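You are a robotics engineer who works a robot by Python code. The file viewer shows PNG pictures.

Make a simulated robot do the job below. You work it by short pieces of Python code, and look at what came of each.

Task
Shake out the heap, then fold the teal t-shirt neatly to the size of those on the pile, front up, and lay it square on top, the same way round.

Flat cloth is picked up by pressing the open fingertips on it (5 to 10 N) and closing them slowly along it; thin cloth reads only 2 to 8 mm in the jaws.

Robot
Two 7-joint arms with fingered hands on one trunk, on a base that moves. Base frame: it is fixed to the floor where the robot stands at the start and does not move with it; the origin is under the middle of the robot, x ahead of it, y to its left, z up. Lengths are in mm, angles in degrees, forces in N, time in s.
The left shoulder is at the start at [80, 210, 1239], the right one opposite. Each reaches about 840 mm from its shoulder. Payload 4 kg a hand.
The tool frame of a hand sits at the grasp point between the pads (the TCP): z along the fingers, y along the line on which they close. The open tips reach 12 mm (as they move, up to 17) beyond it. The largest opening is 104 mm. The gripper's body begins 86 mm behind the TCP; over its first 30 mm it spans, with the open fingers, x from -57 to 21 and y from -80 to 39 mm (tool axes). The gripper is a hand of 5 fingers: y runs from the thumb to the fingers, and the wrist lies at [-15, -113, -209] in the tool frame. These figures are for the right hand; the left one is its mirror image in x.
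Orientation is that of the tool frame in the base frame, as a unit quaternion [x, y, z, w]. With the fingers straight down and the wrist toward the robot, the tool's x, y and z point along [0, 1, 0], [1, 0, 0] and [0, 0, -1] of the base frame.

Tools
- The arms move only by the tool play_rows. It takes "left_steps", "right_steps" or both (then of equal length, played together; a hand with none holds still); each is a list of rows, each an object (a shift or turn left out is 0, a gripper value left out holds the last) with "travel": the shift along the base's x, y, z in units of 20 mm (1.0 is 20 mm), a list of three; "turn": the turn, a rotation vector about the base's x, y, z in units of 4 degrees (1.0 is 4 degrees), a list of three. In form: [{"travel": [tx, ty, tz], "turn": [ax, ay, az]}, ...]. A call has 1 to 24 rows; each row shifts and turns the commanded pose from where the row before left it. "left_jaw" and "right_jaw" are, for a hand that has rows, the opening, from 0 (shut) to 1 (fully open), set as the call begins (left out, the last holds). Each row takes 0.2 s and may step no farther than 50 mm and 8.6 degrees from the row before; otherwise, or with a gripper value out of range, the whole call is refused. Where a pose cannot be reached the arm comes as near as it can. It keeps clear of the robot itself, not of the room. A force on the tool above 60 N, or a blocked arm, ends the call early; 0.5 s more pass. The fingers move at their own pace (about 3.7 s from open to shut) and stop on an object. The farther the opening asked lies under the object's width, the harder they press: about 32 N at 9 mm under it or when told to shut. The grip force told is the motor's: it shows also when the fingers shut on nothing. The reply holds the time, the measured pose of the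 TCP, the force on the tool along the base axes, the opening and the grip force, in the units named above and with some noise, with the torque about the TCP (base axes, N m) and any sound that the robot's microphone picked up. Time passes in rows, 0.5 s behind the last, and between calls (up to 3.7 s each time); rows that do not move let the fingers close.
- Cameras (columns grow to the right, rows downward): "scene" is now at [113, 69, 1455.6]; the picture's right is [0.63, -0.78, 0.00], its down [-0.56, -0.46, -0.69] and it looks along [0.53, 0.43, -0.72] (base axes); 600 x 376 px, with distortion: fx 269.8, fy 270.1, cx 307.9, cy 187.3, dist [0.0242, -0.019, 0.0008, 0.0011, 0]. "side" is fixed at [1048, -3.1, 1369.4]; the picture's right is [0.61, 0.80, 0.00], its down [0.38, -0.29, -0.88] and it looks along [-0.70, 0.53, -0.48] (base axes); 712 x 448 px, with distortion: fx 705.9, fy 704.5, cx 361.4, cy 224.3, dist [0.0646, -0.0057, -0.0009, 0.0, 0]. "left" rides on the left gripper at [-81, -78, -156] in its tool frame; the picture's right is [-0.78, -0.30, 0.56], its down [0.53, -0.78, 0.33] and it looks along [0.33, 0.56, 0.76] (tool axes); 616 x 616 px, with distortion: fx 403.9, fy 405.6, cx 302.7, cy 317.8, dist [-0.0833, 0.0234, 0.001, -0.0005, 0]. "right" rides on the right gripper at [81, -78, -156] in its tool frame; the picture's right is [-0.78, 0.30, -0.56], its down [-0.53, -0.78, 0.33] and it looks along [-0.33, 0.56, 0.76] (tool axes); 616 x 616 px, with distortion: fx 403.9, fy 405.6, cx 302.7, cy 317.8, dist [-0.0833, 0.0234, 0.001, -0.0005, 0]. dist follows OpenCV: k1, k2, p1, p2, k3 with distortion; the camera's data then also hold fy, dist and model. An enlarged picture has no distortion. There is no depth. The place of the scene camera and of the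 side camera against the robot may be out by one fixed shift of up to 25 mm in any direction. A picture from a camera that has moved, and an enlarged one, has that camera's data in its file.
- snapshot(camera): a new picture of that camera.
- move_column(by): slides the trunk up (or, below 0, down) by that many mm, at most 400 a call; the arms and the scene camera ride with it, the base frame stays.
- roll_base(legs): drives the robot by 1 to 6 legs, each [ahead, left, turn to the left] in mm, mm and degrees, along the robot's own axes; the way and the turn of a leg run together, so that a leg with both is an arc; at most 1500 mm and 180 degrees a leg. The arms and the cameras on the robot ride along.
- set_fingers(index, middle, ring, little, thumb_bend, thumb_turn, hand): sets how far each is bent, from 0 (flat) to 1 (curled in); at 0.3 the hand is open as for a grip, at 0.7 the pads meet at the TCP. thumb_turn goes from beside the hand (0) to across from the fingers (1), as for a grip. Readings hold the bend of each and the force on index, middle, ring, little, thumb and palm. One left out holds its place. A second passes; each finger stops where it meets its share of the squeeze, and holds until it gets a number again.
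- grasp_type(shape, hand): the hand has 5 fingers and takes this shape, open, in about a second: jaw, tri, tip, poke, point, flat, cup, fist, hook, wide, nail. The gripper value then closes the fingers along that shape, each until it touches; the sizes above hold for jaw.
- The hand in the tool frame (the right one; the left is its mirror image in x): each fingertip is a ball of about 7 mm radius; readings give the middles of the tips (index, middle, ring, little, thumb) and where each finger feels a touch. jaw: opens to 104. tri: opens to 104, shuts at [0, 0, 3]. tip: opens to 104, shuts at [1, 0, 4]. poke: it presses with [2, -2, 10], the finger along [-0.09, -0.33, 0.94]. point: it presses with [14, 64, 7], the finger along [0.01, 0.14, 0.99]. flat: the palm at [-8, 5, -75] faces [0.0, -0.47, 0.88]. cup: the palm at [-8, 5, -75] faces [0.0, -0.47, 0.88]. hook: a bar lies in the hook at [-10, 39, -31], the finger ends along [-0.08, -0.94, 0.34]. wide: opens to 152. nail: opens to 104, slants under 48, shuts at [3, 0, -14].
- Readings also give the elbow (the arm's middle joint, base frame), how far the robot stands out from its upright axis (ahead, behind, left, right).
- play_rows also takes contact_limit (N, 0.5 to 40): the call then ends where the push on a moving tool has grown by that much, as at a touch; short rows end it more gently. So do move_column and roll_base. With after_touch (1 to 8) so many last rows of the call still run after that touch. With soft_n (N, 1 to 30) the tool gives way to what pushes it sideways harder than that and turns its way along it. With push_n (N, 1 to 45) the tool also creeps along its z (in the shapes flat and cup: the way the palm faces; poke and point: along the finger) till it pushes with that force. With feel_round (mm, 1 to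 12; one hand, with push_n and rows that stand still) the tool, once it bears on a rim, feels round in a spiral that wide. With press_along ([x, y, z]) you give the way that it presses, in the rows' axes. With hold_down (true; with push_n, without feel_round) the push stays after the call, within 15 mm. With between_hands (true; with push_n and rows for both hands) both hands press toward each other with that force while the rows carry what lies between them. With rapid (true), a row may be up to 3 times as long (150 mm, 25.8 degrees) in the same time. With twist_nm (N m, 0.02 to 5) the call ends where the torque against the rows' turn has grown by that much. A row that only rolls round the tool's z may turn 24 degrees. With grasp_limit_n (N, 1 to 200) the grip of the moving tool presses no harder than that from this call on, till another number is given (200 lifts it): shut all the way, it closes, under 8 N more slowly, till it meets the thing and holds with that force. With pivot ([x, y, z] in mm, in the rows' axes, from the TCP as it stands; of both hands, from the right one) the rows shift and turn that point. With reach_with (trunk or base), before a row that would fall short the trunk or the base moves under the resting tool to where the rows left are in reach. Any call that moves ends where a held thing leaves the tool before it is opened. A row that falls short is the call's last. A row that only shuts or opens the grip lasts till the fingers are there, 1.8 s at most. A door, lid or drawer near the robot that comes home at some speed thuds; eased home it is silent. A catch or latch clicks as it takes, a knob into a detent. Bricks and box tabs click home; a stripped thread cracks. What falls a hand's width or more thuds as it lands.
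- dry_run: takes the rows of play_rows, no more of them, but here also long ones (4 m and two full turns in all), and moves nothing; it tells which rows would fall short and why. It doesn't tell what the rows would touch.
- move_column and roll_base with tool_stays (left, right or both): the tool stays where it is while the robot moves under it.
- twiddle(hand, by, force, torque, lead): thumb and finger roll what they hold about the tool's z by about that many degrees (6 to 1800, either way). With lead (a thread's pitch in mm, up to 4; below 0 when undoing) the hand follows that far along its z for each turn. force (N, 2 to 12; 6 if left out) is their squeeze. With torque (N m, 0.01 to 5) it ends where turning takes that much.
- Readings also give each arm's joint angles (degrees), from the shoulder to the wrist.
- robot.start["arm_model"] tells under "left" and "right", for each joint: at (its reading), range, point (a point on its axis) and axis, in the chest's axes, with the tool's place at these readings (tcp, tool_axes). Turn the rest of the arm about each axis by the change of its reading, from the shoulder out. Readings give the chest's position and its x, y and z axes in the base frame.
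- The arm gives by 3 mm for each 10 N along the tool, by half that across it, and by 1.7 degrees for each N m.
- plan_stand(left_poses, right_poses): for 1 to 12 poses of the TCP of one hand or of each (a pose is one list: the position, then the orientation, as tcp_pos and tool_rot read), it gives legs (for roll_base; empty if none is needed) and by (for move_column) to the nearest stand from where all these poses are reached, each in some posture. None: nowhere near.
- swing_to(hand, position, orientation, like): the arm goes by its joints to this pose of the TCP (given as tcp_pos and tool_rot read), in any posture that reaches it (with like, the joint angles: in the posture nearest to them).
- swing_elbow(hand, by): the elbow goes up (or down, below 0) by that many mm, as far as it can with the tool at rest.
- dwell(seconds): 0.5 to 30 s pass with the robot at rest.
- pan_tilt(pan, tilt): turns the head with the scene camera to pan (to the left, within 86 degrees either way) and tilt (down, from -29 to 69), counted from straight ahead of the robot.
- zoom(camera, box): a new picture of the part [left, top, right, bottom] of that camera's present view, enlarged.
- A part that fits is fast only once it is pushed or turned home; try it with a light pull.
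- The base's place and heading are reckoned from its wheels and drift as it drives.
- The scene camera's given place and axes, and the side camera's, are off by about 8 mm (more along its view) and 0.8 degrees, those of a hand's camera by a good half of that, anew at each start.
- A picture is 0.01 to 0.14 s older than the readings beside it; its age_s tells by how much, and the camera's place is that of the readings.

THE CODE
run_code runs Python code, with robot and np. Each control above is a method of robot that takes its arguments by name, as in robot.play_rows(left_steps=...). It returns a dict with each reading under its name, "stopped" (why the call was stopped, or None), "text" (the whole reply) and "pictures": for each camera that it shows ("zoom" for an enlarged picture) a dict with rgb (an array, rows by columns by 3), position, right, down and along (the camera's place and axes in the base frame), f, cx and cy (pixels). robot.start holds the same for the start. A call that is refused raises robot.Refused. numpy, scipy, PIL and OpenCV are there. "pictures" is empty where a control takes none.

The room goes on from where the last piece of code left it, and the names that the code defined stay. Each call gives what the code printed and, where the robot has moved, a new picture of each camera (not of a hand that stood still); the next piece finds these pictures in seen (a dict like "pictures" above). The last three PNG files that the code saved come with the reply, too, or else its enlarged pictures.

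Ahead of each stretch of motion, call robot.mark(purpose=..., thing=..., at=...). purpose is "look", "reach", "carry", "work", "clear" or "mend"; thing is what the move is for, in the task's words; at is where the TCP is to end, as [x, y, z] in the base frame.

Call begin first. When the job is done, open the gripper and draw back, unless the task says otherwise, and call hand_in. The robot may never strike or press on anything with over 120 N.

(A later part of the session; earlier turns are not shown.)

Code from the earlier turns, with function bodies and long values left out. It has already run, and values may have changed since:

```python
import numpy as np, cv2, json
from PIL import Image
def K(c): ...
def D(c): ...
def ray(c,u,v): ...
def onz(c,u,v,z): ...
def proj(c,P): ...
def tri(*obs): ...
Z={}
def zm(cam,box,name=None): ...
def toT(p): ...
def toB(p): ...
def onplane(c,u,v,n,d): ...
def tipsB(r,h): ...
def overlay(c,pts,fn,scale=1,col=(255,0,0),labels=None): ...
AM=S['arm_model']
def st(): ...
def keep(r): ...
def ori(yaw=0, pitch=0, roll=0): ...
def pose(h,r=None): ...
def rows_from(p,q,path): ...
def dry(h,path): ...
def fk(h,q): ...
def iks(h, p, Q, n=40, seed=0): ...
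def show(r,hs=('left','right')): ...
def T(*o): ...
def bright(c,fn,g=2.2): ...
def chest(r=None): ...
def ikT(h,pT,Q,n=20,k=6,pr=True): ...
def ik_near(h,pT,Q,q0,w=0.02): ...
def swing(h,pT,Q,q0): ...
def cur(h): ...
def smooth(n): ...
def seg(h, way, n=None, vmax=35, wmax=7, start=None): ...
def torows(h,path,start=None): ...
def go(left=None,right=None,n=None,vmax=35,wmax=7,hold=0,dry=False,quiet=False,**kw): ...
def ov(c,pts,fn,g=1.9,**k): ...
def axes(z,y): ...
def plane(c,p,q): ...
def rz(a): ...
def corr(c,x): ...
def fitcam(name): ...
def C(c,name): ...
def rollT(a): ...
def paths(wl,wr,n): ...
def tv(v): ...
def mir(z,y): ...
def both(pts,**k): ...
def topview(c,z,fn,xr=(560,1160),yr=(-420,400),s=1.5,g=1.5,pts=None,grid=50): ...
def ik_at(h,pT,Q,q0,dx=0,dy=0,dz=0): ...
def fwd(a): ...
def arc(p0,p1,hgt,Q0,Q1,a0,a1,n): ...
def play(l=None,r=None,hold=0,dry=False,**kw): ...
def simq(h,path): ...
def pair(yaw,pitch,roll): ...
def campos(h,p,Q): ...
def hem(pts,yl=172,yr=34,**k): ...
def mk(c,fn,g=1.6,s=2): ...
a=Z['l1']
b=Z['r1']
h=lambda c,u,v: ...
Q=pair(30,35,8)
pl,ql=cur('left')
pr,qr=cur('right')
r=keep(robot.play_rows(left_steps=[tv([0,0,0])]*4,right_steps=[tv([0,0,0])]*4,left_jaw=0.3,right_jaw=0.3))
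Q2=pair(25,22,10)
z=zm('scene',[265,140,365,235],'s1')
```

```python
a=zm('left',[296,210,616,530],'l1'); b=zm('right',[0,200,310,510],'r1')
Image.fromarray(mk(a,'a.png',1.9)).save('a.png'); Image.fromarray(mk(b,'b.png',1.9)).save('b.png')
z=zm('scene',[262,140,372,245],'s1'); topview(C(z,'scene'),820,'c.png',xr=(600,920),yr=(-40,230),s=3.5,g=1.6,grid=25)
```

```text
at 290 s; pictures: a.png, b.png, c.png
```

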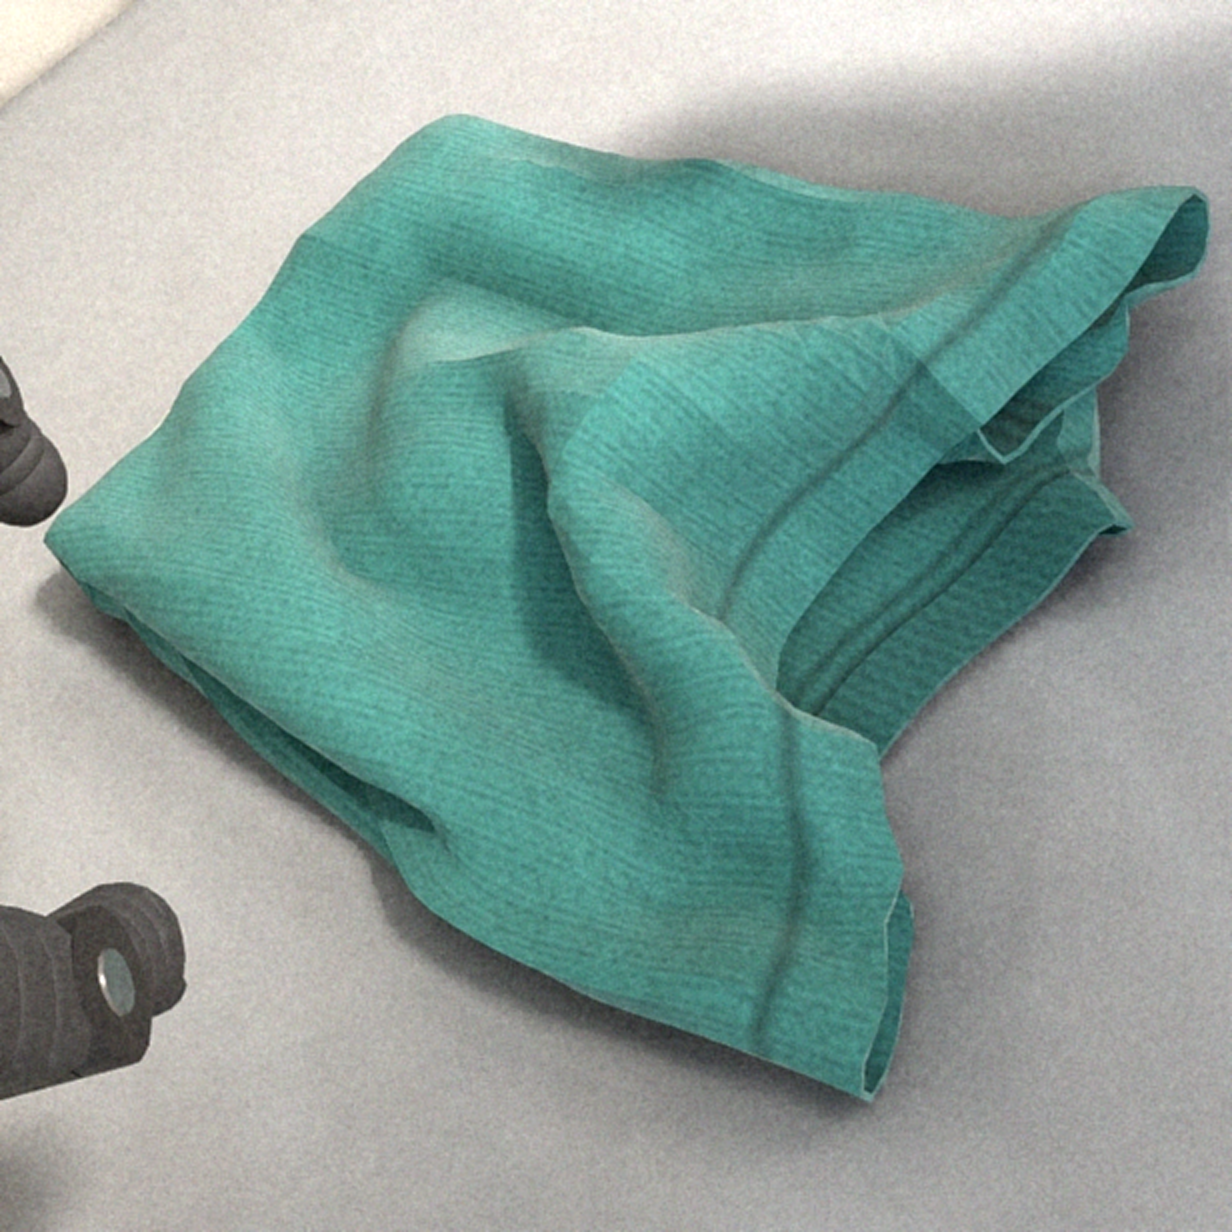

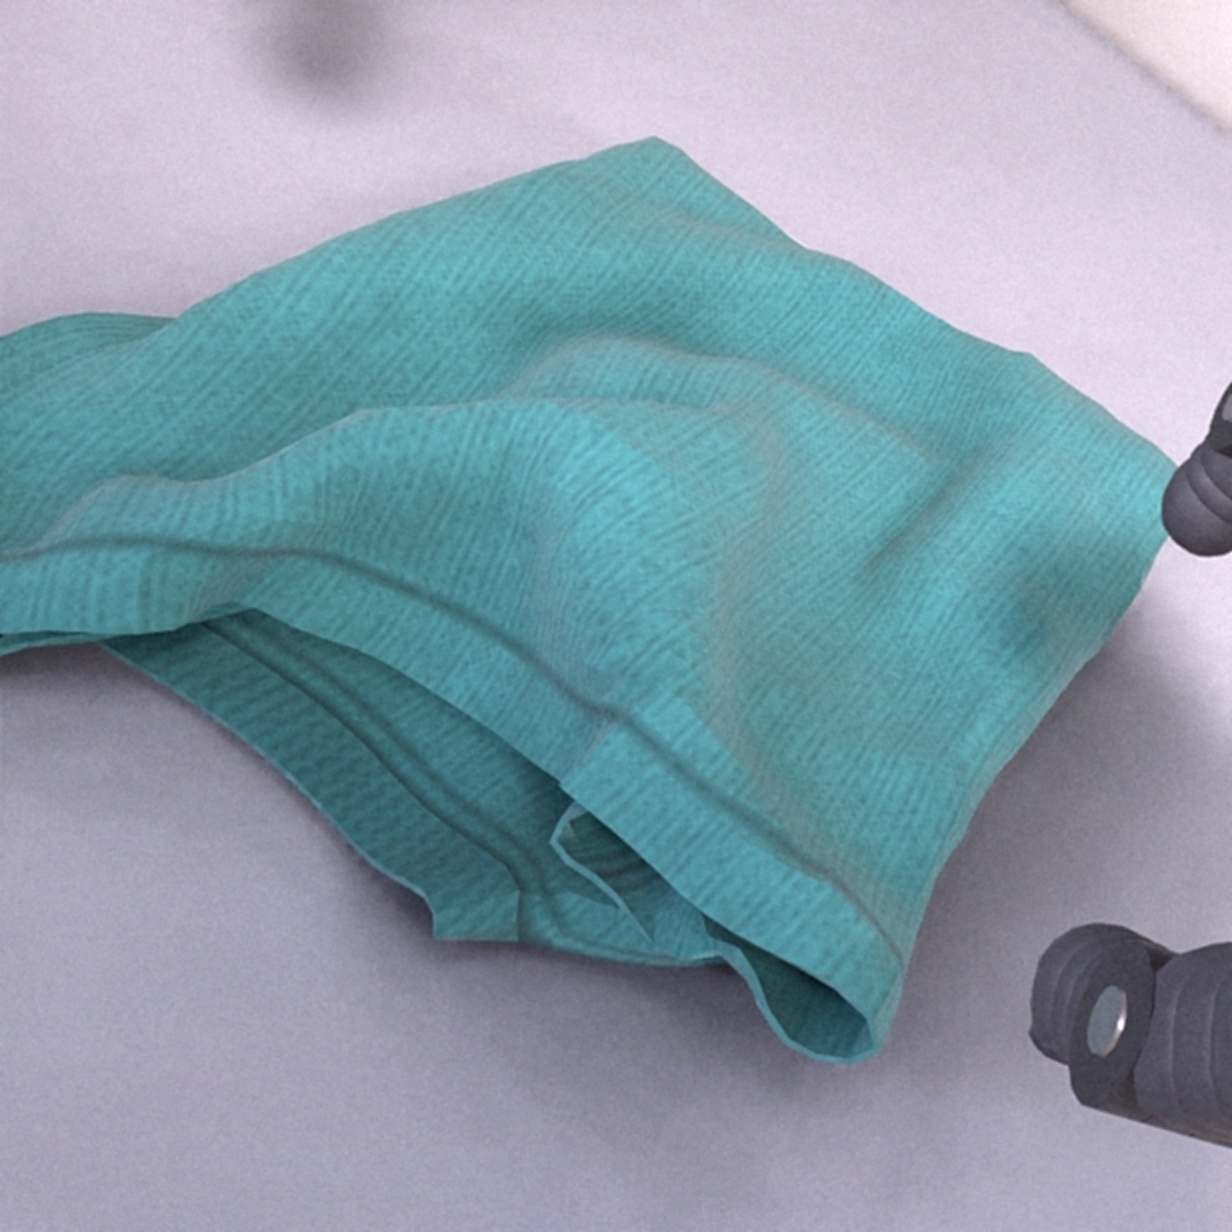

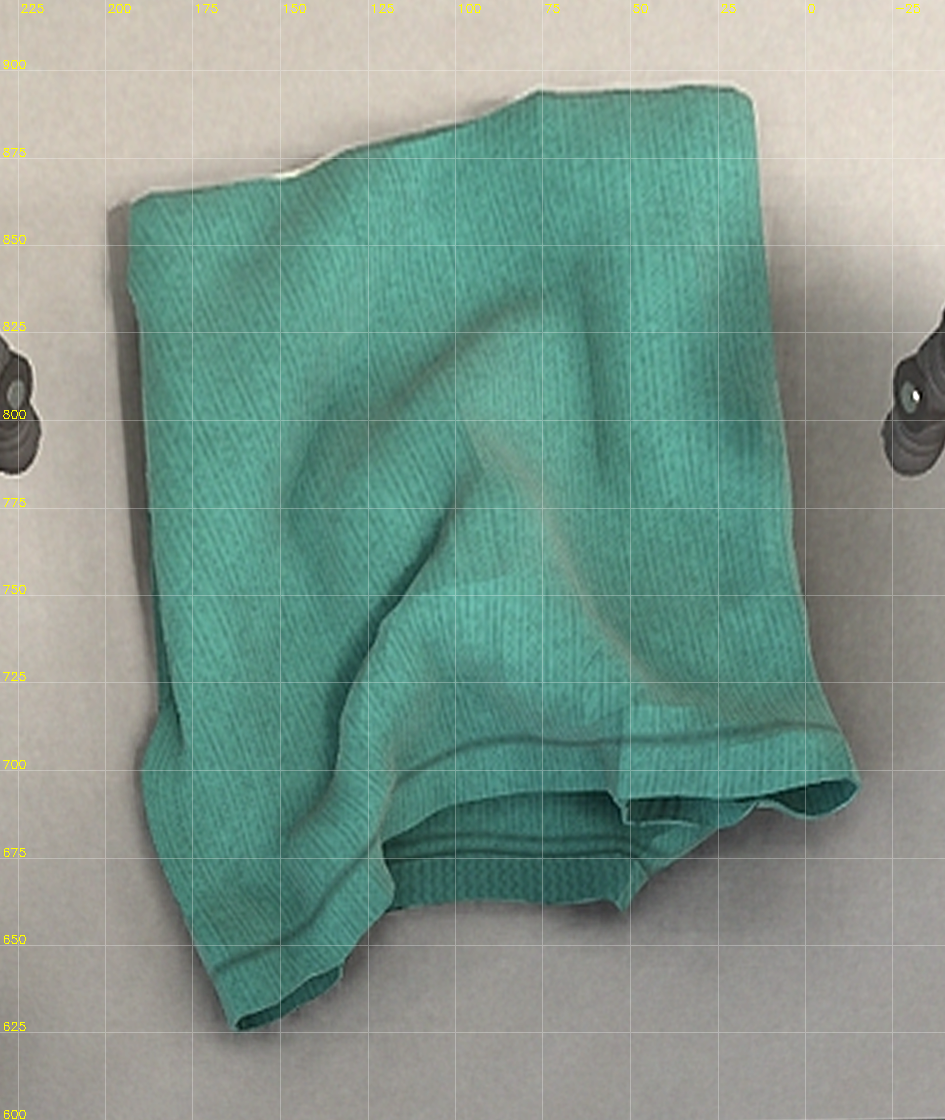

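```python
a2=zm('left',[500,240,616,370],'l2'); b2=zm('right',[110,375,240,485],'r2'); 
Image.fromarray(mk(a2,'a.png',2.4,1.6)).save('a.png'); Image.fromarray(mk(b2,'b.png',2.4,1.6)).save('b.png')
b3=zm('right',[0,300,100,400],'r3'); a3=zm('left',[470,390,580,510],'l3')
i1=mk(b3,'',2.4,1.0); i2=mk(a3,'',2.4,1.0)
H=max(i1.shape[0],i2.shape[0]); im=np.zeros((H,i1.shape[1]+i2.shape[1],3),np.uint8); im[:i1.shape[0],:i1.shape[1]]=i1; im[:i2.shape[0],i1.shape[1]:]=i2
Image.fromarray(im).save('c.png')
```

```text
at 290 s; pictures: a.png, b.png, c.png
```

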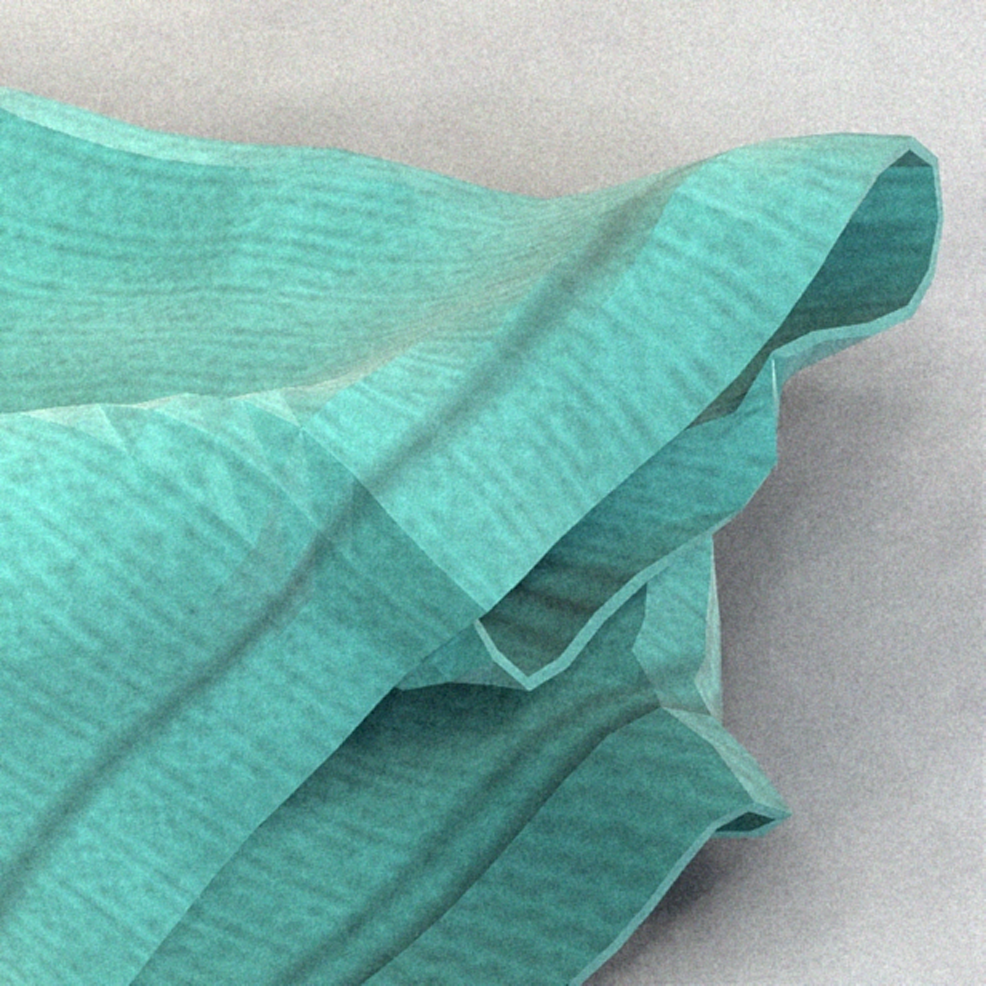

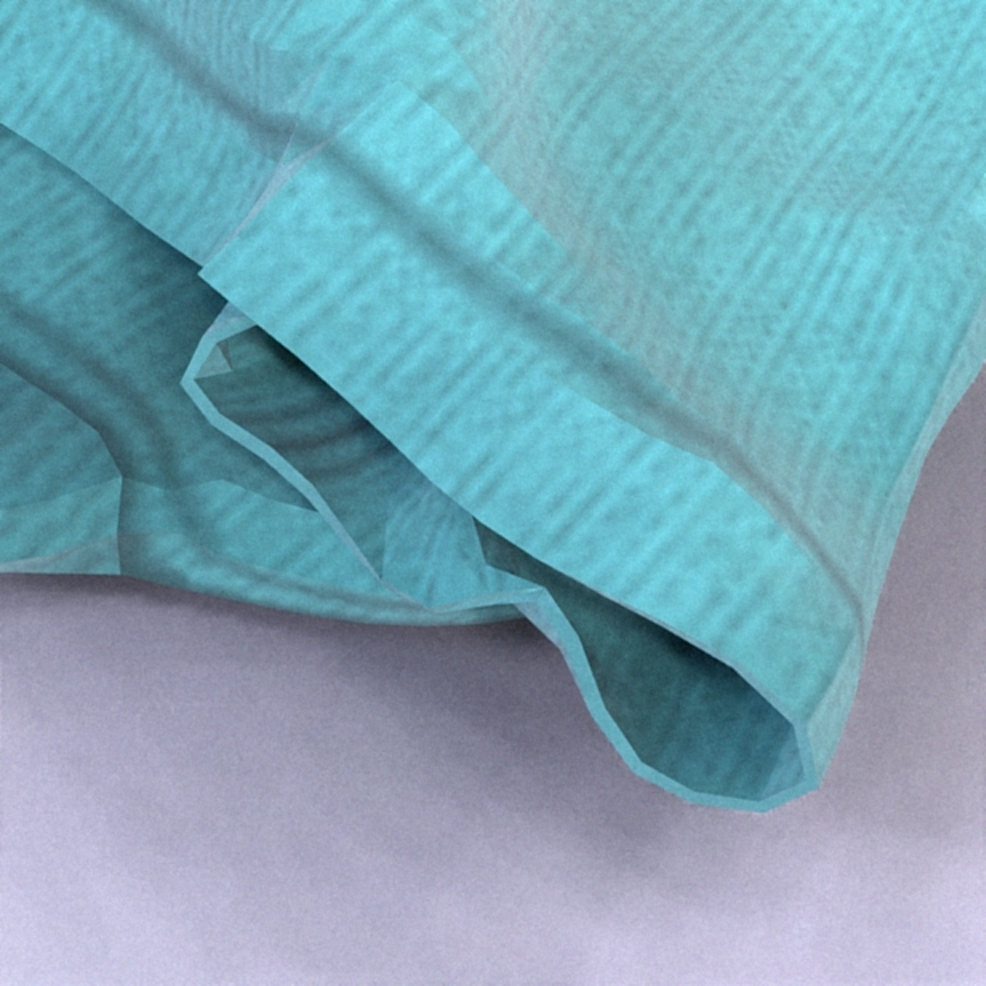

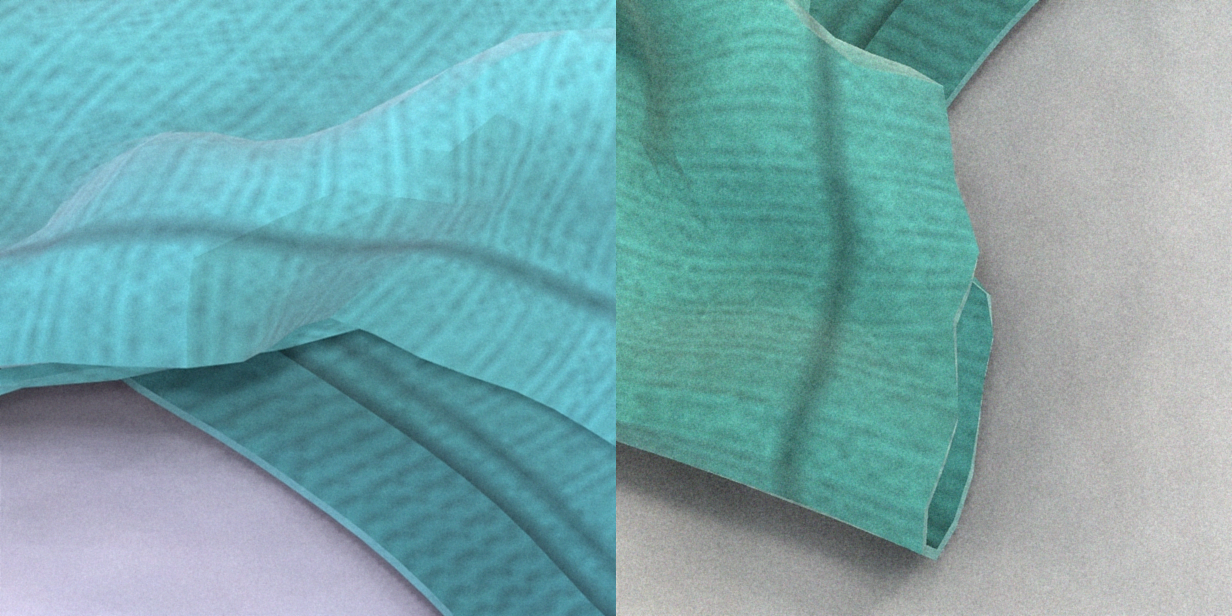

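```python
a=Z['l1']; b=Z['r1']; s1=C(Z['s1'],'scene'); a2=Z['l2']; b2=Z['r2']
h=lambda c,u,v,s=2:(c,u/s,v/s)
def fromtop(x,y,z=820,c=None):
    uv=np.array(proj(c,toB([x,y,z]))).ravel(); return (c,uv[0],uv[1])
tp=lambda j,i:fromtop(920-i/3.5,230-j/3.5,820,s1)
print('R loop top',T(h(a2,912,145,1.6),h(b2,800,722,1.6)))
print('R loop out',T(h(a2,935,160,1.6),h(b2,818,785,1.6)))
print('R loop bottom',T(h(a2,910,315,1.6),h(b2,690,800,1.6)))
print('R loop kink',T(h(a2,775,358,1.6),h(b2,540,595,1.6)))
print('R seam',T(h(a2,530,682,1.6),h(b2,185,382,1.6)))
print('R step',T(h(a2,485,610,1.6),h(b2,200,274,1.6)))
print('L corner',T(h(a,868,1098),tp(236,1028)))
print('L under end',T(h(a,912,905),tp(342,972)))
print('L hem bend',T(h(a,877,745),tp(394,920)))
print('L stitch edge',T(h(a,757,1045),tp(212,975)))
print('L notch',T(h(a,437,830),tp(185,750)))
print('far L',T(h(a,46,540),h(b,655,137)),'far R',T(h(a,455,114),tp(745,92)))
print('collar R tip',T(h(a2,790,815,1.6),h(b,435,938)))
print(AM['left']['range'],AM['right']['range'])
print(chest()[0],toT(chest()[0]))
```

```text
R loop top ([698.4, -9.6, 822.0], [0.6, 0.6])
R loop out ([699.5, -14.1, 816.2], [0.4, 0.4])
R loop bottom ([698.3, -5.7, 803.7], [0.8, 0.8])
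R loop kink ([695.3, 15.6, 815.9], [0.3, 0.3])
R seam ([693.8, 54.1, 807.0], [0.2, 0.2])
R step ([693.6, 57.4, 819.7], [0.4, 0.4])
L corner ([639.3, 165.2, 792.8], [0.2, 0.2])
L under end ([656.8, 133.7, 789.9], [0.3, 0.3])
L hem bend ([668.4, 118.2, 804.5], [2.8, 2.8])
L stitch edge ([651.7, 171.6, 800.3], [0.5, 0.5])
L notch ([716.2, 179.8, 805.8], [1.8, 1.8])
far L ([853.8, 194.9, 828.8], [2.7, 2.7]) far R ([883.7, 18.3, 830.3], [0.7, 0.7])
collar R tip ([670.9, 54.0, 800.7], [0.0, 0.0])
[[-107.0, 107.0], [-66.0, 124.0], [-147.0, 147.0], [2.0, 147.0], [-164.0, 164.0], [-115.0, 115.0], [-172.0, 172.0]] [[-107.0, 107.0], [-66.0, 124.0], [-147.0, 147.0], [2.0, 147.0], [-164.0, 164.0], [-115.0, 115.0], [-172.0, 172.0]]
[ 222.3  119.2 1240.2] [ 231.84304592   99.3716864  1240.2       ]
at 290 s; pictures: none, as the robot has not moved
```

```python
def simp(h,path,q=None,off=(0,0,0)):
    q=np.array(st()[h+'_joint angles'] if q is None else q,float)
    for p,Q in path:
        q,e,el=ik_near(h,np.array(p)-off,Q,q,w=0.05); print('  ',h,np.round(p),q.round().tolist(),round(e,1),(el+off).round())
    return q
QL0=ori(-20,5); QR0=ori(42,7)
print('right pre-pinch options'); s=ikT('right',[690,-12,915],QR0,n=30,k=10)
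print('right pinch'); s=ikT('right',[703,2,815],QR0,n=30,k=6)
print('left'); simp('left',[([645,170,900],QL0),([645,158,815],QL0),([760,178,950],ori(-32,10)),([850,180,985],ori(-35,10)),([760,180,920],ori(-38,25)),([708,178,831],ori(-40,38))])
print('right'); simp('right',[([690,-12,915],QR0),([703,2,815],QR0),([770,20,940],ori(35,10)),([850,22,985],ori(32,10)),([760,22,920],ori(32,25)),([708,22,831],ori(32,38))],q=[50,35,-70,90,35,-50,0])
```

```text
right pre-pinch options
right 38 [64.0, 38.0, -85.0, 109.0, 46.0, -64.0, -8.0] [ 375. -285. 1002.]
right 34 [38.0, 14.0, -43.0, 109.0, 33.0, -81.0, -29.0] [ 349. -159.  945.]
right 34 [37.0, 14.0, -41.0, 109.0, 33.0, -81.0, -29.0] [ 349. -156.  945.]
right 31 [17.0, 11.0, -17.0, 109.0, 30.0, -84.0, -33.0] [ 348. -129.  942.]
right 30 [4.0, 11.0, -3.0, 109.0, 28.0, -85.0, -36.0] [ 348. -115.  942.]
right 30 [0.0, 11.0, 1.0, 109.0, 28.0, -85.0, -36.0] [ 348. -112.  942.]
right 29 [-10.0, 11.0, 12.0, 109.0, 27.0, -86.0, -38.0] [ 348. -101.  942.]
right 24 [-60.0, 64.0, 103.0, 109.0, -18.0, -91.0, -95.0] [ 429.  134. 1114.]
right 21 [-48.0, 92.0, 123.0, 109.0, 143.0, 77.0, 58.0] [ 498.  123. 1263.]
right 21 [-61.0, 33.0, 81.0, 109.0, 7.0, -94.0, -64.0] [370.  38. 987.]
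right pinch
right 52 [47.0, 8.0, -53.0, 94.0, 32.0, -63.0, -38.0] [ 321. -145.  941.]
right 50 [25.0, 6.0, -29.0, 94.0, 30.0, -65.0, -41.0] [ 319. -126.  940.]
right 49 [4.0, 5.0, -6.0, 94.0, 29.0, -66.0, -43.0] [ 318. -115.  939.]
right 49 [1.0, 5.0, -3.0, 94.0, 29.0, -66.0, -44.0] [ 318. -113.  939.]
right 48 [-15.0, 5.0, 14.0, 94.0, 29.0, -67.0, -45.0] [ 318. -106.  940.]
right 48 [-27.0, 6.0, 28.0, 94.0, 28.0, -67.0, -46.0] [318. -98. 940.]
left
   left [645 170 900] [47.0, 68.0, -114.0, 119.0, 18.0, -63.0, 72.0] 0.1 [ 487.  525. 1134.]
   left [645 158 815] [46.0, 57.0, -123.0, 106.0, 4.0, -56.0, 76.0] 0.0 [ 476.  504. 1086.]
   left [760 178 950] [41.0, 90.0, -113.0, 101.0, 44.0, -31.0, 58.0] 0.2 [ 521.  520. 1249.]
   left [850 180 985] [35.0, 89.0, -103.0, 80.0, 77.0, -31.0, 18.0] 0.2 [ 543.  496. 1238.]
   left [760 180 920] [59.0, 56.0, -103.0, 99.0, 39.0, -24.0, 18.0] 0.1 [ 419.  534. 1076.]
   left [708 178 831] [102.0, 21.0, -121.0, 90.0, 96.0, -23.0, -82.0] 0.6 [266. 420. 965.]
right
   right [690 -12 915] [64.0, 36.0, -83.0, 109.0, 45.0, -66.0, -10.0] 0.0 [ 370. -276.  994.]
   right [703   2 815] [66.0, 28.0, -92.0, 94.0, 41.0, -51.0, -18.0] 0.0 [ 351. -250.  975.]
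   right [770  20 940] [44.0, 45.0, -73.0, 97.0, 41.0, -60.0, 5.0] 0.1 [ 450. -270. 1024.]
   right [850  22 985] [31.0, 58.0, -65.0, 81.0, 48.0, -60.0, 6.0] 0.0 [ 518. -256. 1075.]
   right [760  22 920] [62.0, 30.0, -86.0, 102.0, 31.0, -41.0, -0.0] 0.1 [ 366. -253.  980.]
   right [708  22 831] [94.0, 30.0, -128.0, 93.0, 27.0, -0.0, -4.0] 0.1 [ 285. -269.  985.]
at 290 s; pictures: none, as the robot has not moved
```

```python
for off in [np.array([-70,0,0])]:
    print(off)
    q=simp('left',[([680,225,925],Q2[0]),([645,170,900],QL0),([645,158,815],QL0),([760,178,950],ori(-32,15)),([835,180,985],ori(-35,18)),([760,180,920],ori(-38,25)),([708,178,831],ori(-40,38)),([700,165,820],ori(0,20,-25)),([710,165,835],ori(0,40,-25)),([760,165,1000],ori(0,20,-25))],off=off)
    q=simp('right',[([690,-12,915],QR0),([703,2,815],QR0),([770,20,940],ori(35,15)),([835,22,985],ori(32,18)),([760,22,920],ori(32,25)),([708,22,831],ori(32,38)),([700,38,820],ori(0,20,25)),([710,38,835],ori(0,40,25))],q=[60,35,-80,90,35,-50,0],off=off)
print(campos('left',[700,165,820],ori(0,20,-25)),campos('right',[700,38,820],ori(0,20,25)))
print(campos('left',[700,165,820],ori(0,20,25)),campos('right',[700,38,820],ori(0,20,-25)))
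print(campos('left',[645,158,815],QL0),campos('right',[703,2,815],QR0))
```

```text
[-70   0   0]
   left [680 225 925] [64.0, 69.0, -116.0, 104.0, 2.0, -20.0, 77.0] 0.0 [ 344.  571. 1140.]
   left [645 170 900] [39.0, 78.0, -113.0, 106.0, 29.0, -51.0, 74.0] 0.1 [ 457.  507. 1188.]
   left [645 158 815] [36.0, 66.0, -119.0, 95.0, 15.0, -47.0, 77.0] 0.0 [ 452.  486. 1126.]
   left [760 178 950] [32.0, 97.0, -123.0, 87.0, 36.0, -15.0, 74.0] 0.1 [ 480.  481. 1286.]
   left [835 180 985] [32.0, 86.0, -103.0, 69.0, 85.0, -21.0, 6.0] 0.4 [ 482.  483. 1222.]
   left [760 180 920] [47.0, 63.0, -99.0, 84.0, 55.0, -18.0, 10.0] 0.2 [ 407.  518. 1107.]
   left [708 178 831] [57.0, 49.0, -115.0, 77.0, 46.0, 12.0, 4.0] 0.1 [ 349.  514. 1051.]
   left [700 165 820] [64.0, 15.0, -87.0, 86.0, 16.0, -25.0, 26.0] 0.2 [254. 385. 950.]
   left [710 165 835] [83.0, 11.0, -105.0, 80.0, 11.0, 3.0, 19.0] 0.1 [227. 373. 947.]
   left [ 760  165 1000] [41.0, 48.0, -73.0, 96.0, 25.0, -49.0, 51.0] 0.1 [ 389.  466. 1034.]
   right [690 -12 915] [50.0, 46.0, -76.0, 94.0, 53.0, -59.0, -9.0] 0.0 [ 365. -288. 1029.]
   right [703   2 815] [47.0, 39.0, -81.0, 80.0, 50.0, -45.0, -18.0] 0.0 [ 356. -261. 1005.]
   right [770  20 940] [37.0, 50.0, -69.0, 83.0, 48.0, -49.0, -1.0] 0.0 [ 411. -262. 1042.]
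   right [835  22 985] [29.0, 59.0, -64.0, 71.0, 52.0, -46.0, -1.0] 0.0 [ 456. -248. 1078.]
   right [760  22 920] [44.0, 37.0, -71.0, 87.0, 39.0, -37.0, -4.0] 0.1 [ 357. -248.  997.]
   right [708  22 831] [59.0, 4.0, -64.0, 82.0, 73.0, -28.0, -75.0] 0.3 [ 232. -131.  940.]
   right [700  38 820] [43.0, 4.0, -56.0, 86.0, 22.0, -29.0, 6.0] 0.4 [ 238. -132.  940.]
   right [710  38 835] [53.0, -4.0, -59.0, 81.0, 90.0, -13.0, -77.0] 0.9 [209. -98. 941.]
[566.63973395 157.51751808 958.34757642] [566.63973395  45.48248192 958.34757642]
[590.05585522  25.66062042 894.01231198] [590.05585522 177.33937958 894.01231198]
[531.50291857 113.11115974 963.60822497] [577.13880381  -2.32967898 960.33139087]
at 290 s; pictures: none, as the robot has not moved
```

```python
robot.mark(purpose='reach',thing='teal t-shirt (hem corners)',at=toB([695,-8,900]).tolist())
r=keep(robot.roll_base(legs=[[-70,0,0]])); show(r)
r=swing('right',[690,-12,905],QR0,[50,46,-76,94,53,-59,-9])
print(toT(chest()[0]), r['right_fingertips'])
```

```text
t 292.0 stopped None
  left T [608.8 224.2 924.2] F [-0.7, 0.1, -2.3] w 52.1 gf 0.0 ff [0.0, 0.0, 0.0, 0.0, 0.1, 0.1] q [77.0, 65.0, -123.0, 117.0, -5.0, -24.0, 74.0] elbT [ 281.  582. 1123.]
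  right T [607.7 -25.9 924.5] F [-0.7, -1.6, 1.2] w 50.5 gf 0.0 ff [0.0, 0.0, 0.0, 0.2, 0.1, 0.0] q [86.0, -25.0, -60.0, 117.0, 34.0, -73.0, -55.0] elbT [211.  24. 973.]
plan [ 50.  46. -77.  93.  52. -58. -10.] 0.0 [ 361. -286. 1026.]
t 295.0 stopped None
  right T [689.9 -11.9 904.6] F [0.2, -1.6, 1.7] w 50.5 gf 0.2 ff [0.1, 0.1, 0.1, 0.1, 0.0, 0.0] q [50.0, 43.0, -75.0, 93.0, 52.0, -59.0, -12.0] elbT [ 355. -279. 1019.]
[ 161.06598668   98.13560992 1240.1       ] [[7.4, 32.6, 4.6], [-8.6, 32.6, 4.2], [-24.0, -6.8, -56.1], [-37.7, -8.5, -62.1], [-0.2, -34.4, 3.6]]
at 295 s; pictures: scene, right, left, side
```

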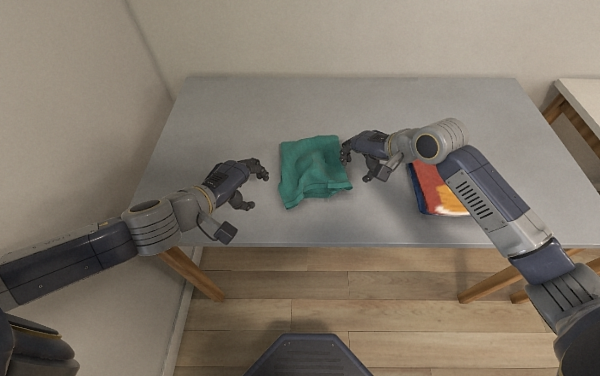

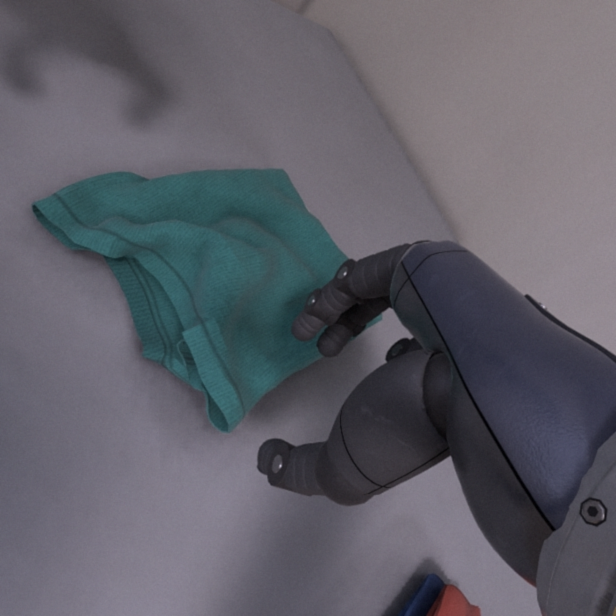

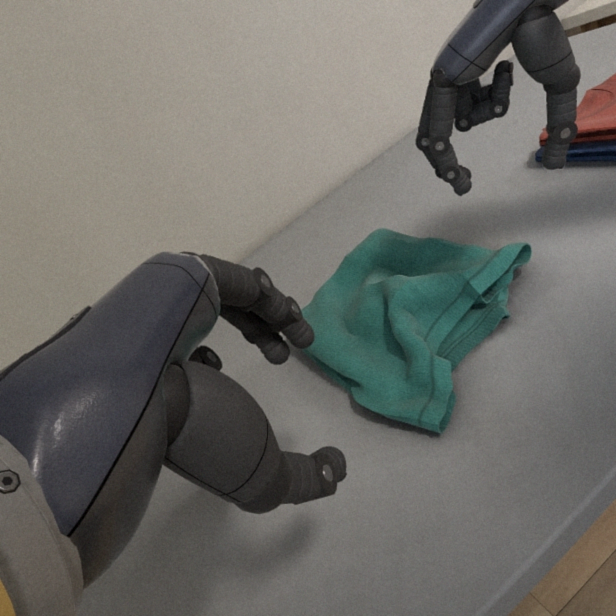

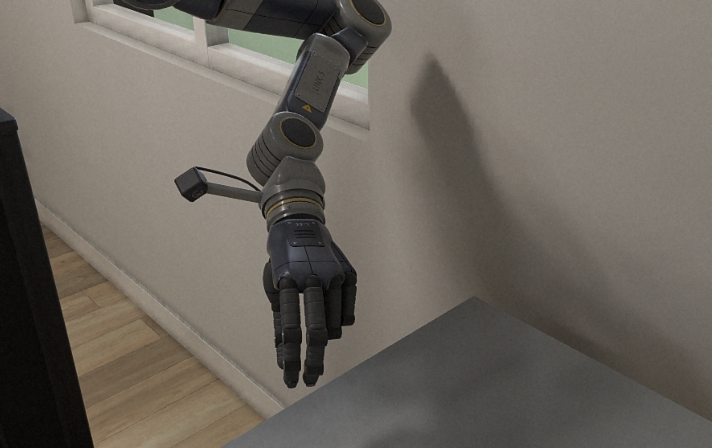

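```python
a=zm('left',[290,210,550,470],'l1'); b=zm('right',[15,150,315,450],'r1')
Image.fromarray(mk(a,'a.png',1.9)).save('a.png'); Image.fromarray(mk(b,'b.png',1.9)).save('b.png')
```

```text
at 295 s; pictures: a.png, b.png
```

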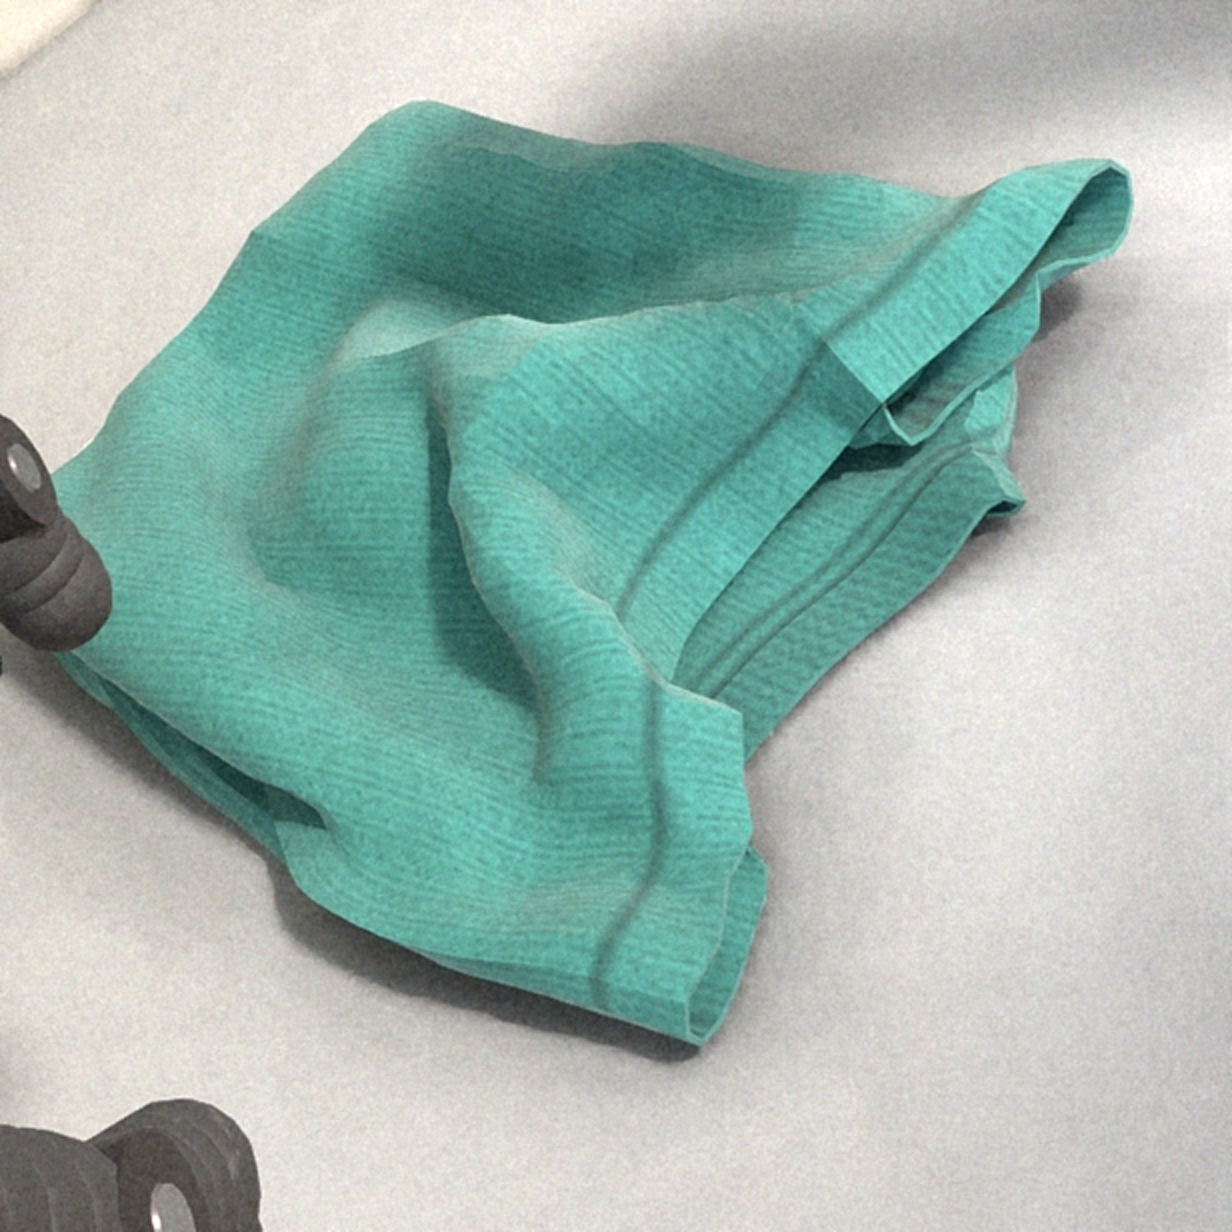

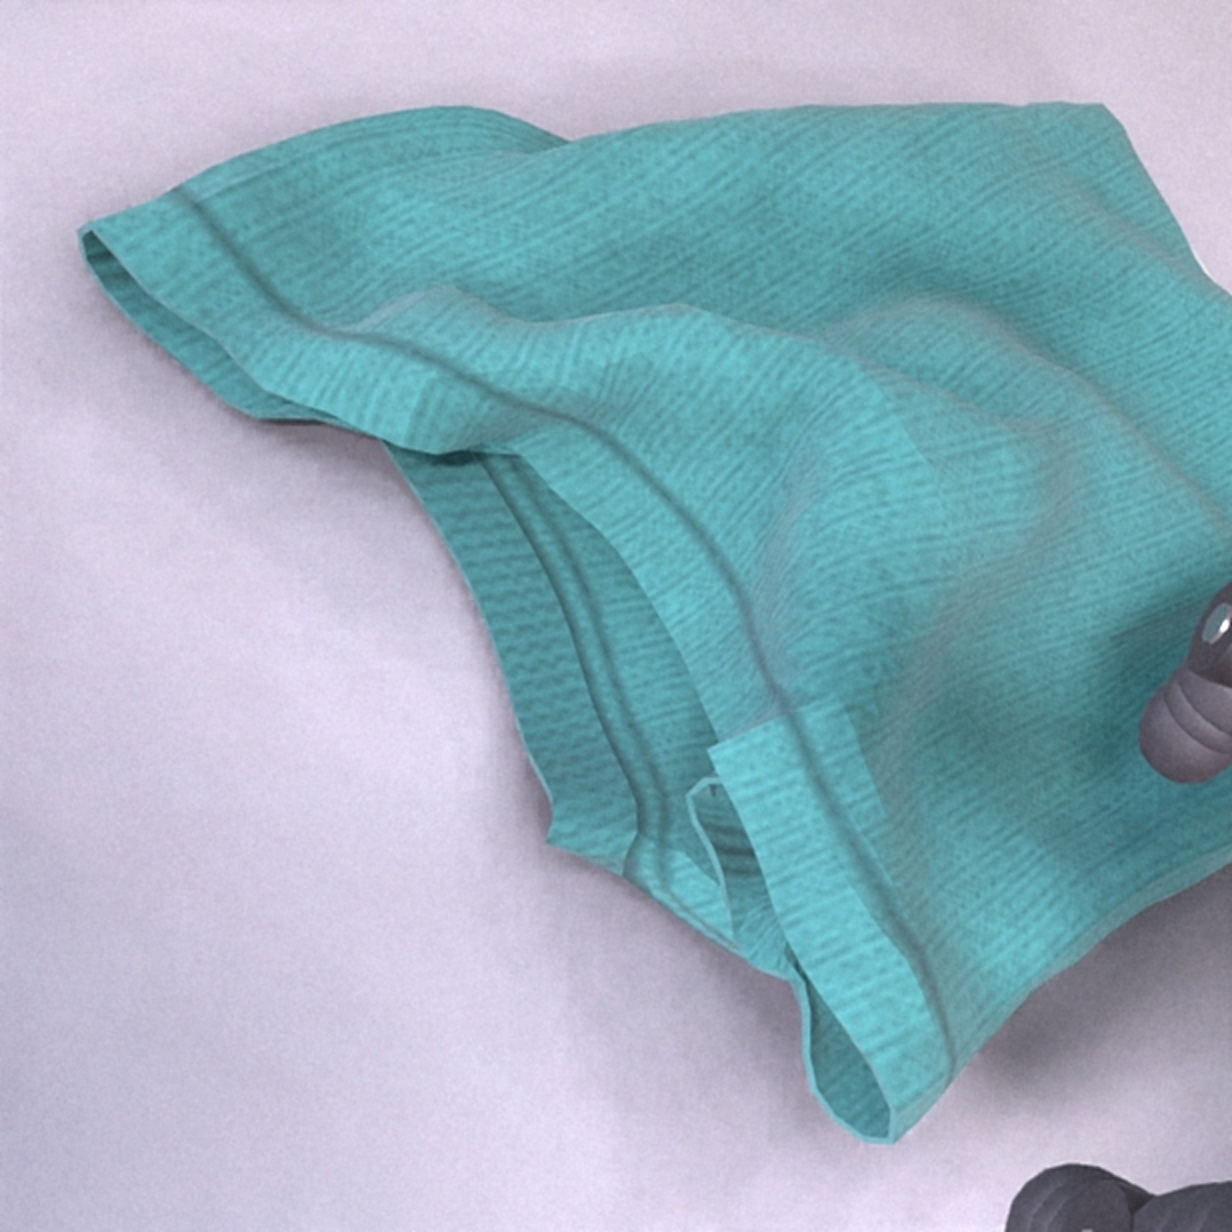

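```python
a=Z['l1']; b=Z['r1']
h=lambda c,u,v,s=2:(c,u/s,v/s)
print('L corner top',T(h(a,686,992),h(b,92,228)))
print('L corner low',T(h(a,703,1043),h(b,83,252)))
print('L under',T(h(a,765,872),h(b,255,415)))
print('L top hem',T(h(a,752,832),h(b,268,388)))
print('L hem bend',T(h(a,740,714),h(b,412,445)))
print('L stitch',T(h(a,598,975),h(b,182,190)))
print('R loop top',T(h(a,1112,165),h(b,890,1108)))
print('R kink',T(h(a,1038,285),h(b,795,980)))
print('R seam',T(h(a,912,443),h(b,690,797)))
print('R collar tip',T(h(a,1025,503),h(b,548,843)))
print('R stitch',T(h(a,975,197),h(b,950,1055)))
```

```text
L corner top ([632.4, 165.3, 813.5], [0.4, 0.4])
L corner low ([632.2, 167.4, 803.9], [0.3, 0.3])
L under ([649.5, 138.1, 800.4], [0.1, 0.1])
L top hem ([649.5, 137.2, 809.7], [0.1, 0.1])
L hem bend ([665.9, 122.2, 813.6], [0.5, 0.5])
L stitch ([645.8, 172.0, 814.0], [0.5, 0.5])
R loop top ([695.5, -8.4, 822.6], [0.5, 0.5])
R kink ([693.1, 17.2, 814.6], [0.4, 0.4])
R seam ([692.4, 54.3, 806.5], [0.3, 0.3])
R collar tip ([669.2, 54.3, 800.9], [0.5, 0.5])
R stitch ([719.5, -2.4, 813.3], [4.3, 4.3])
at 295 s; pictures: none, as the robot has not moved
```

```python
QL0=ori(-20,4); QR0=ori(42,7)
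robot.mark(purpose='reach',thing='teal t-shirt (hem corners)',at=toB([641,160.5,815]).tolist())
r=go(left=[([632,172,875],QL0),([640,161,840],QL0),([641,160.5,821],QL0)],right=[([700,-8,870],QR0),([702,-5,840],QR0),([702.5,-5,822],QR0)],n=8,hold=1,left_jaw=0.23,right_jaw=0.26)
for h_ in ('left','right'): print(h_,toT(tipsB(r,h_)).round(1)[[0,1,4]].tolist())
a=zm('left',[230,330,450,550],'l1'); b=zm('right',[170,330,390,550],'r1')
Image.fromarray(np.hstack([mk(a,'',1.9,1),mk(b,'',1.9,1)])).save('a.png')
```

```text
t 297.2 stopped None
  left T [641.2 159.7 821. ] F [-0.2, 0.8, 0.8] w 23.0 gf 0.1 ff [0.1, 0.0, 0.0, 0.0, 0.0, 0.0] q [37.0, 65.0, -117.0, 96.0, 17.0, -48.0, 74.0] elbT [ 446.  490. 1123.]
  right T [702.8  -6.  822.1] F [1.6, -0.9, 3.3] w 25.1 gf 0.1 ff [0.1, 0.0, 0.0, 0.1, 0.1, 0.0] q [48.0, 37.0, -77.0, 81.0, 50.0, -48.0, -21.0] elbT [ 345. -255.  999.]
left [[655.6, 145.2, 818.9], [661.3, 161.5, 818.5], [622.8, 166.4, 816.7]]
right [[712.5, 14.9, 820.6], [725.0, 1.8, 820.8], [686.8, -19.5, 816.5]]
at 297 s; pictures: scene, right, left, side, a.png
```

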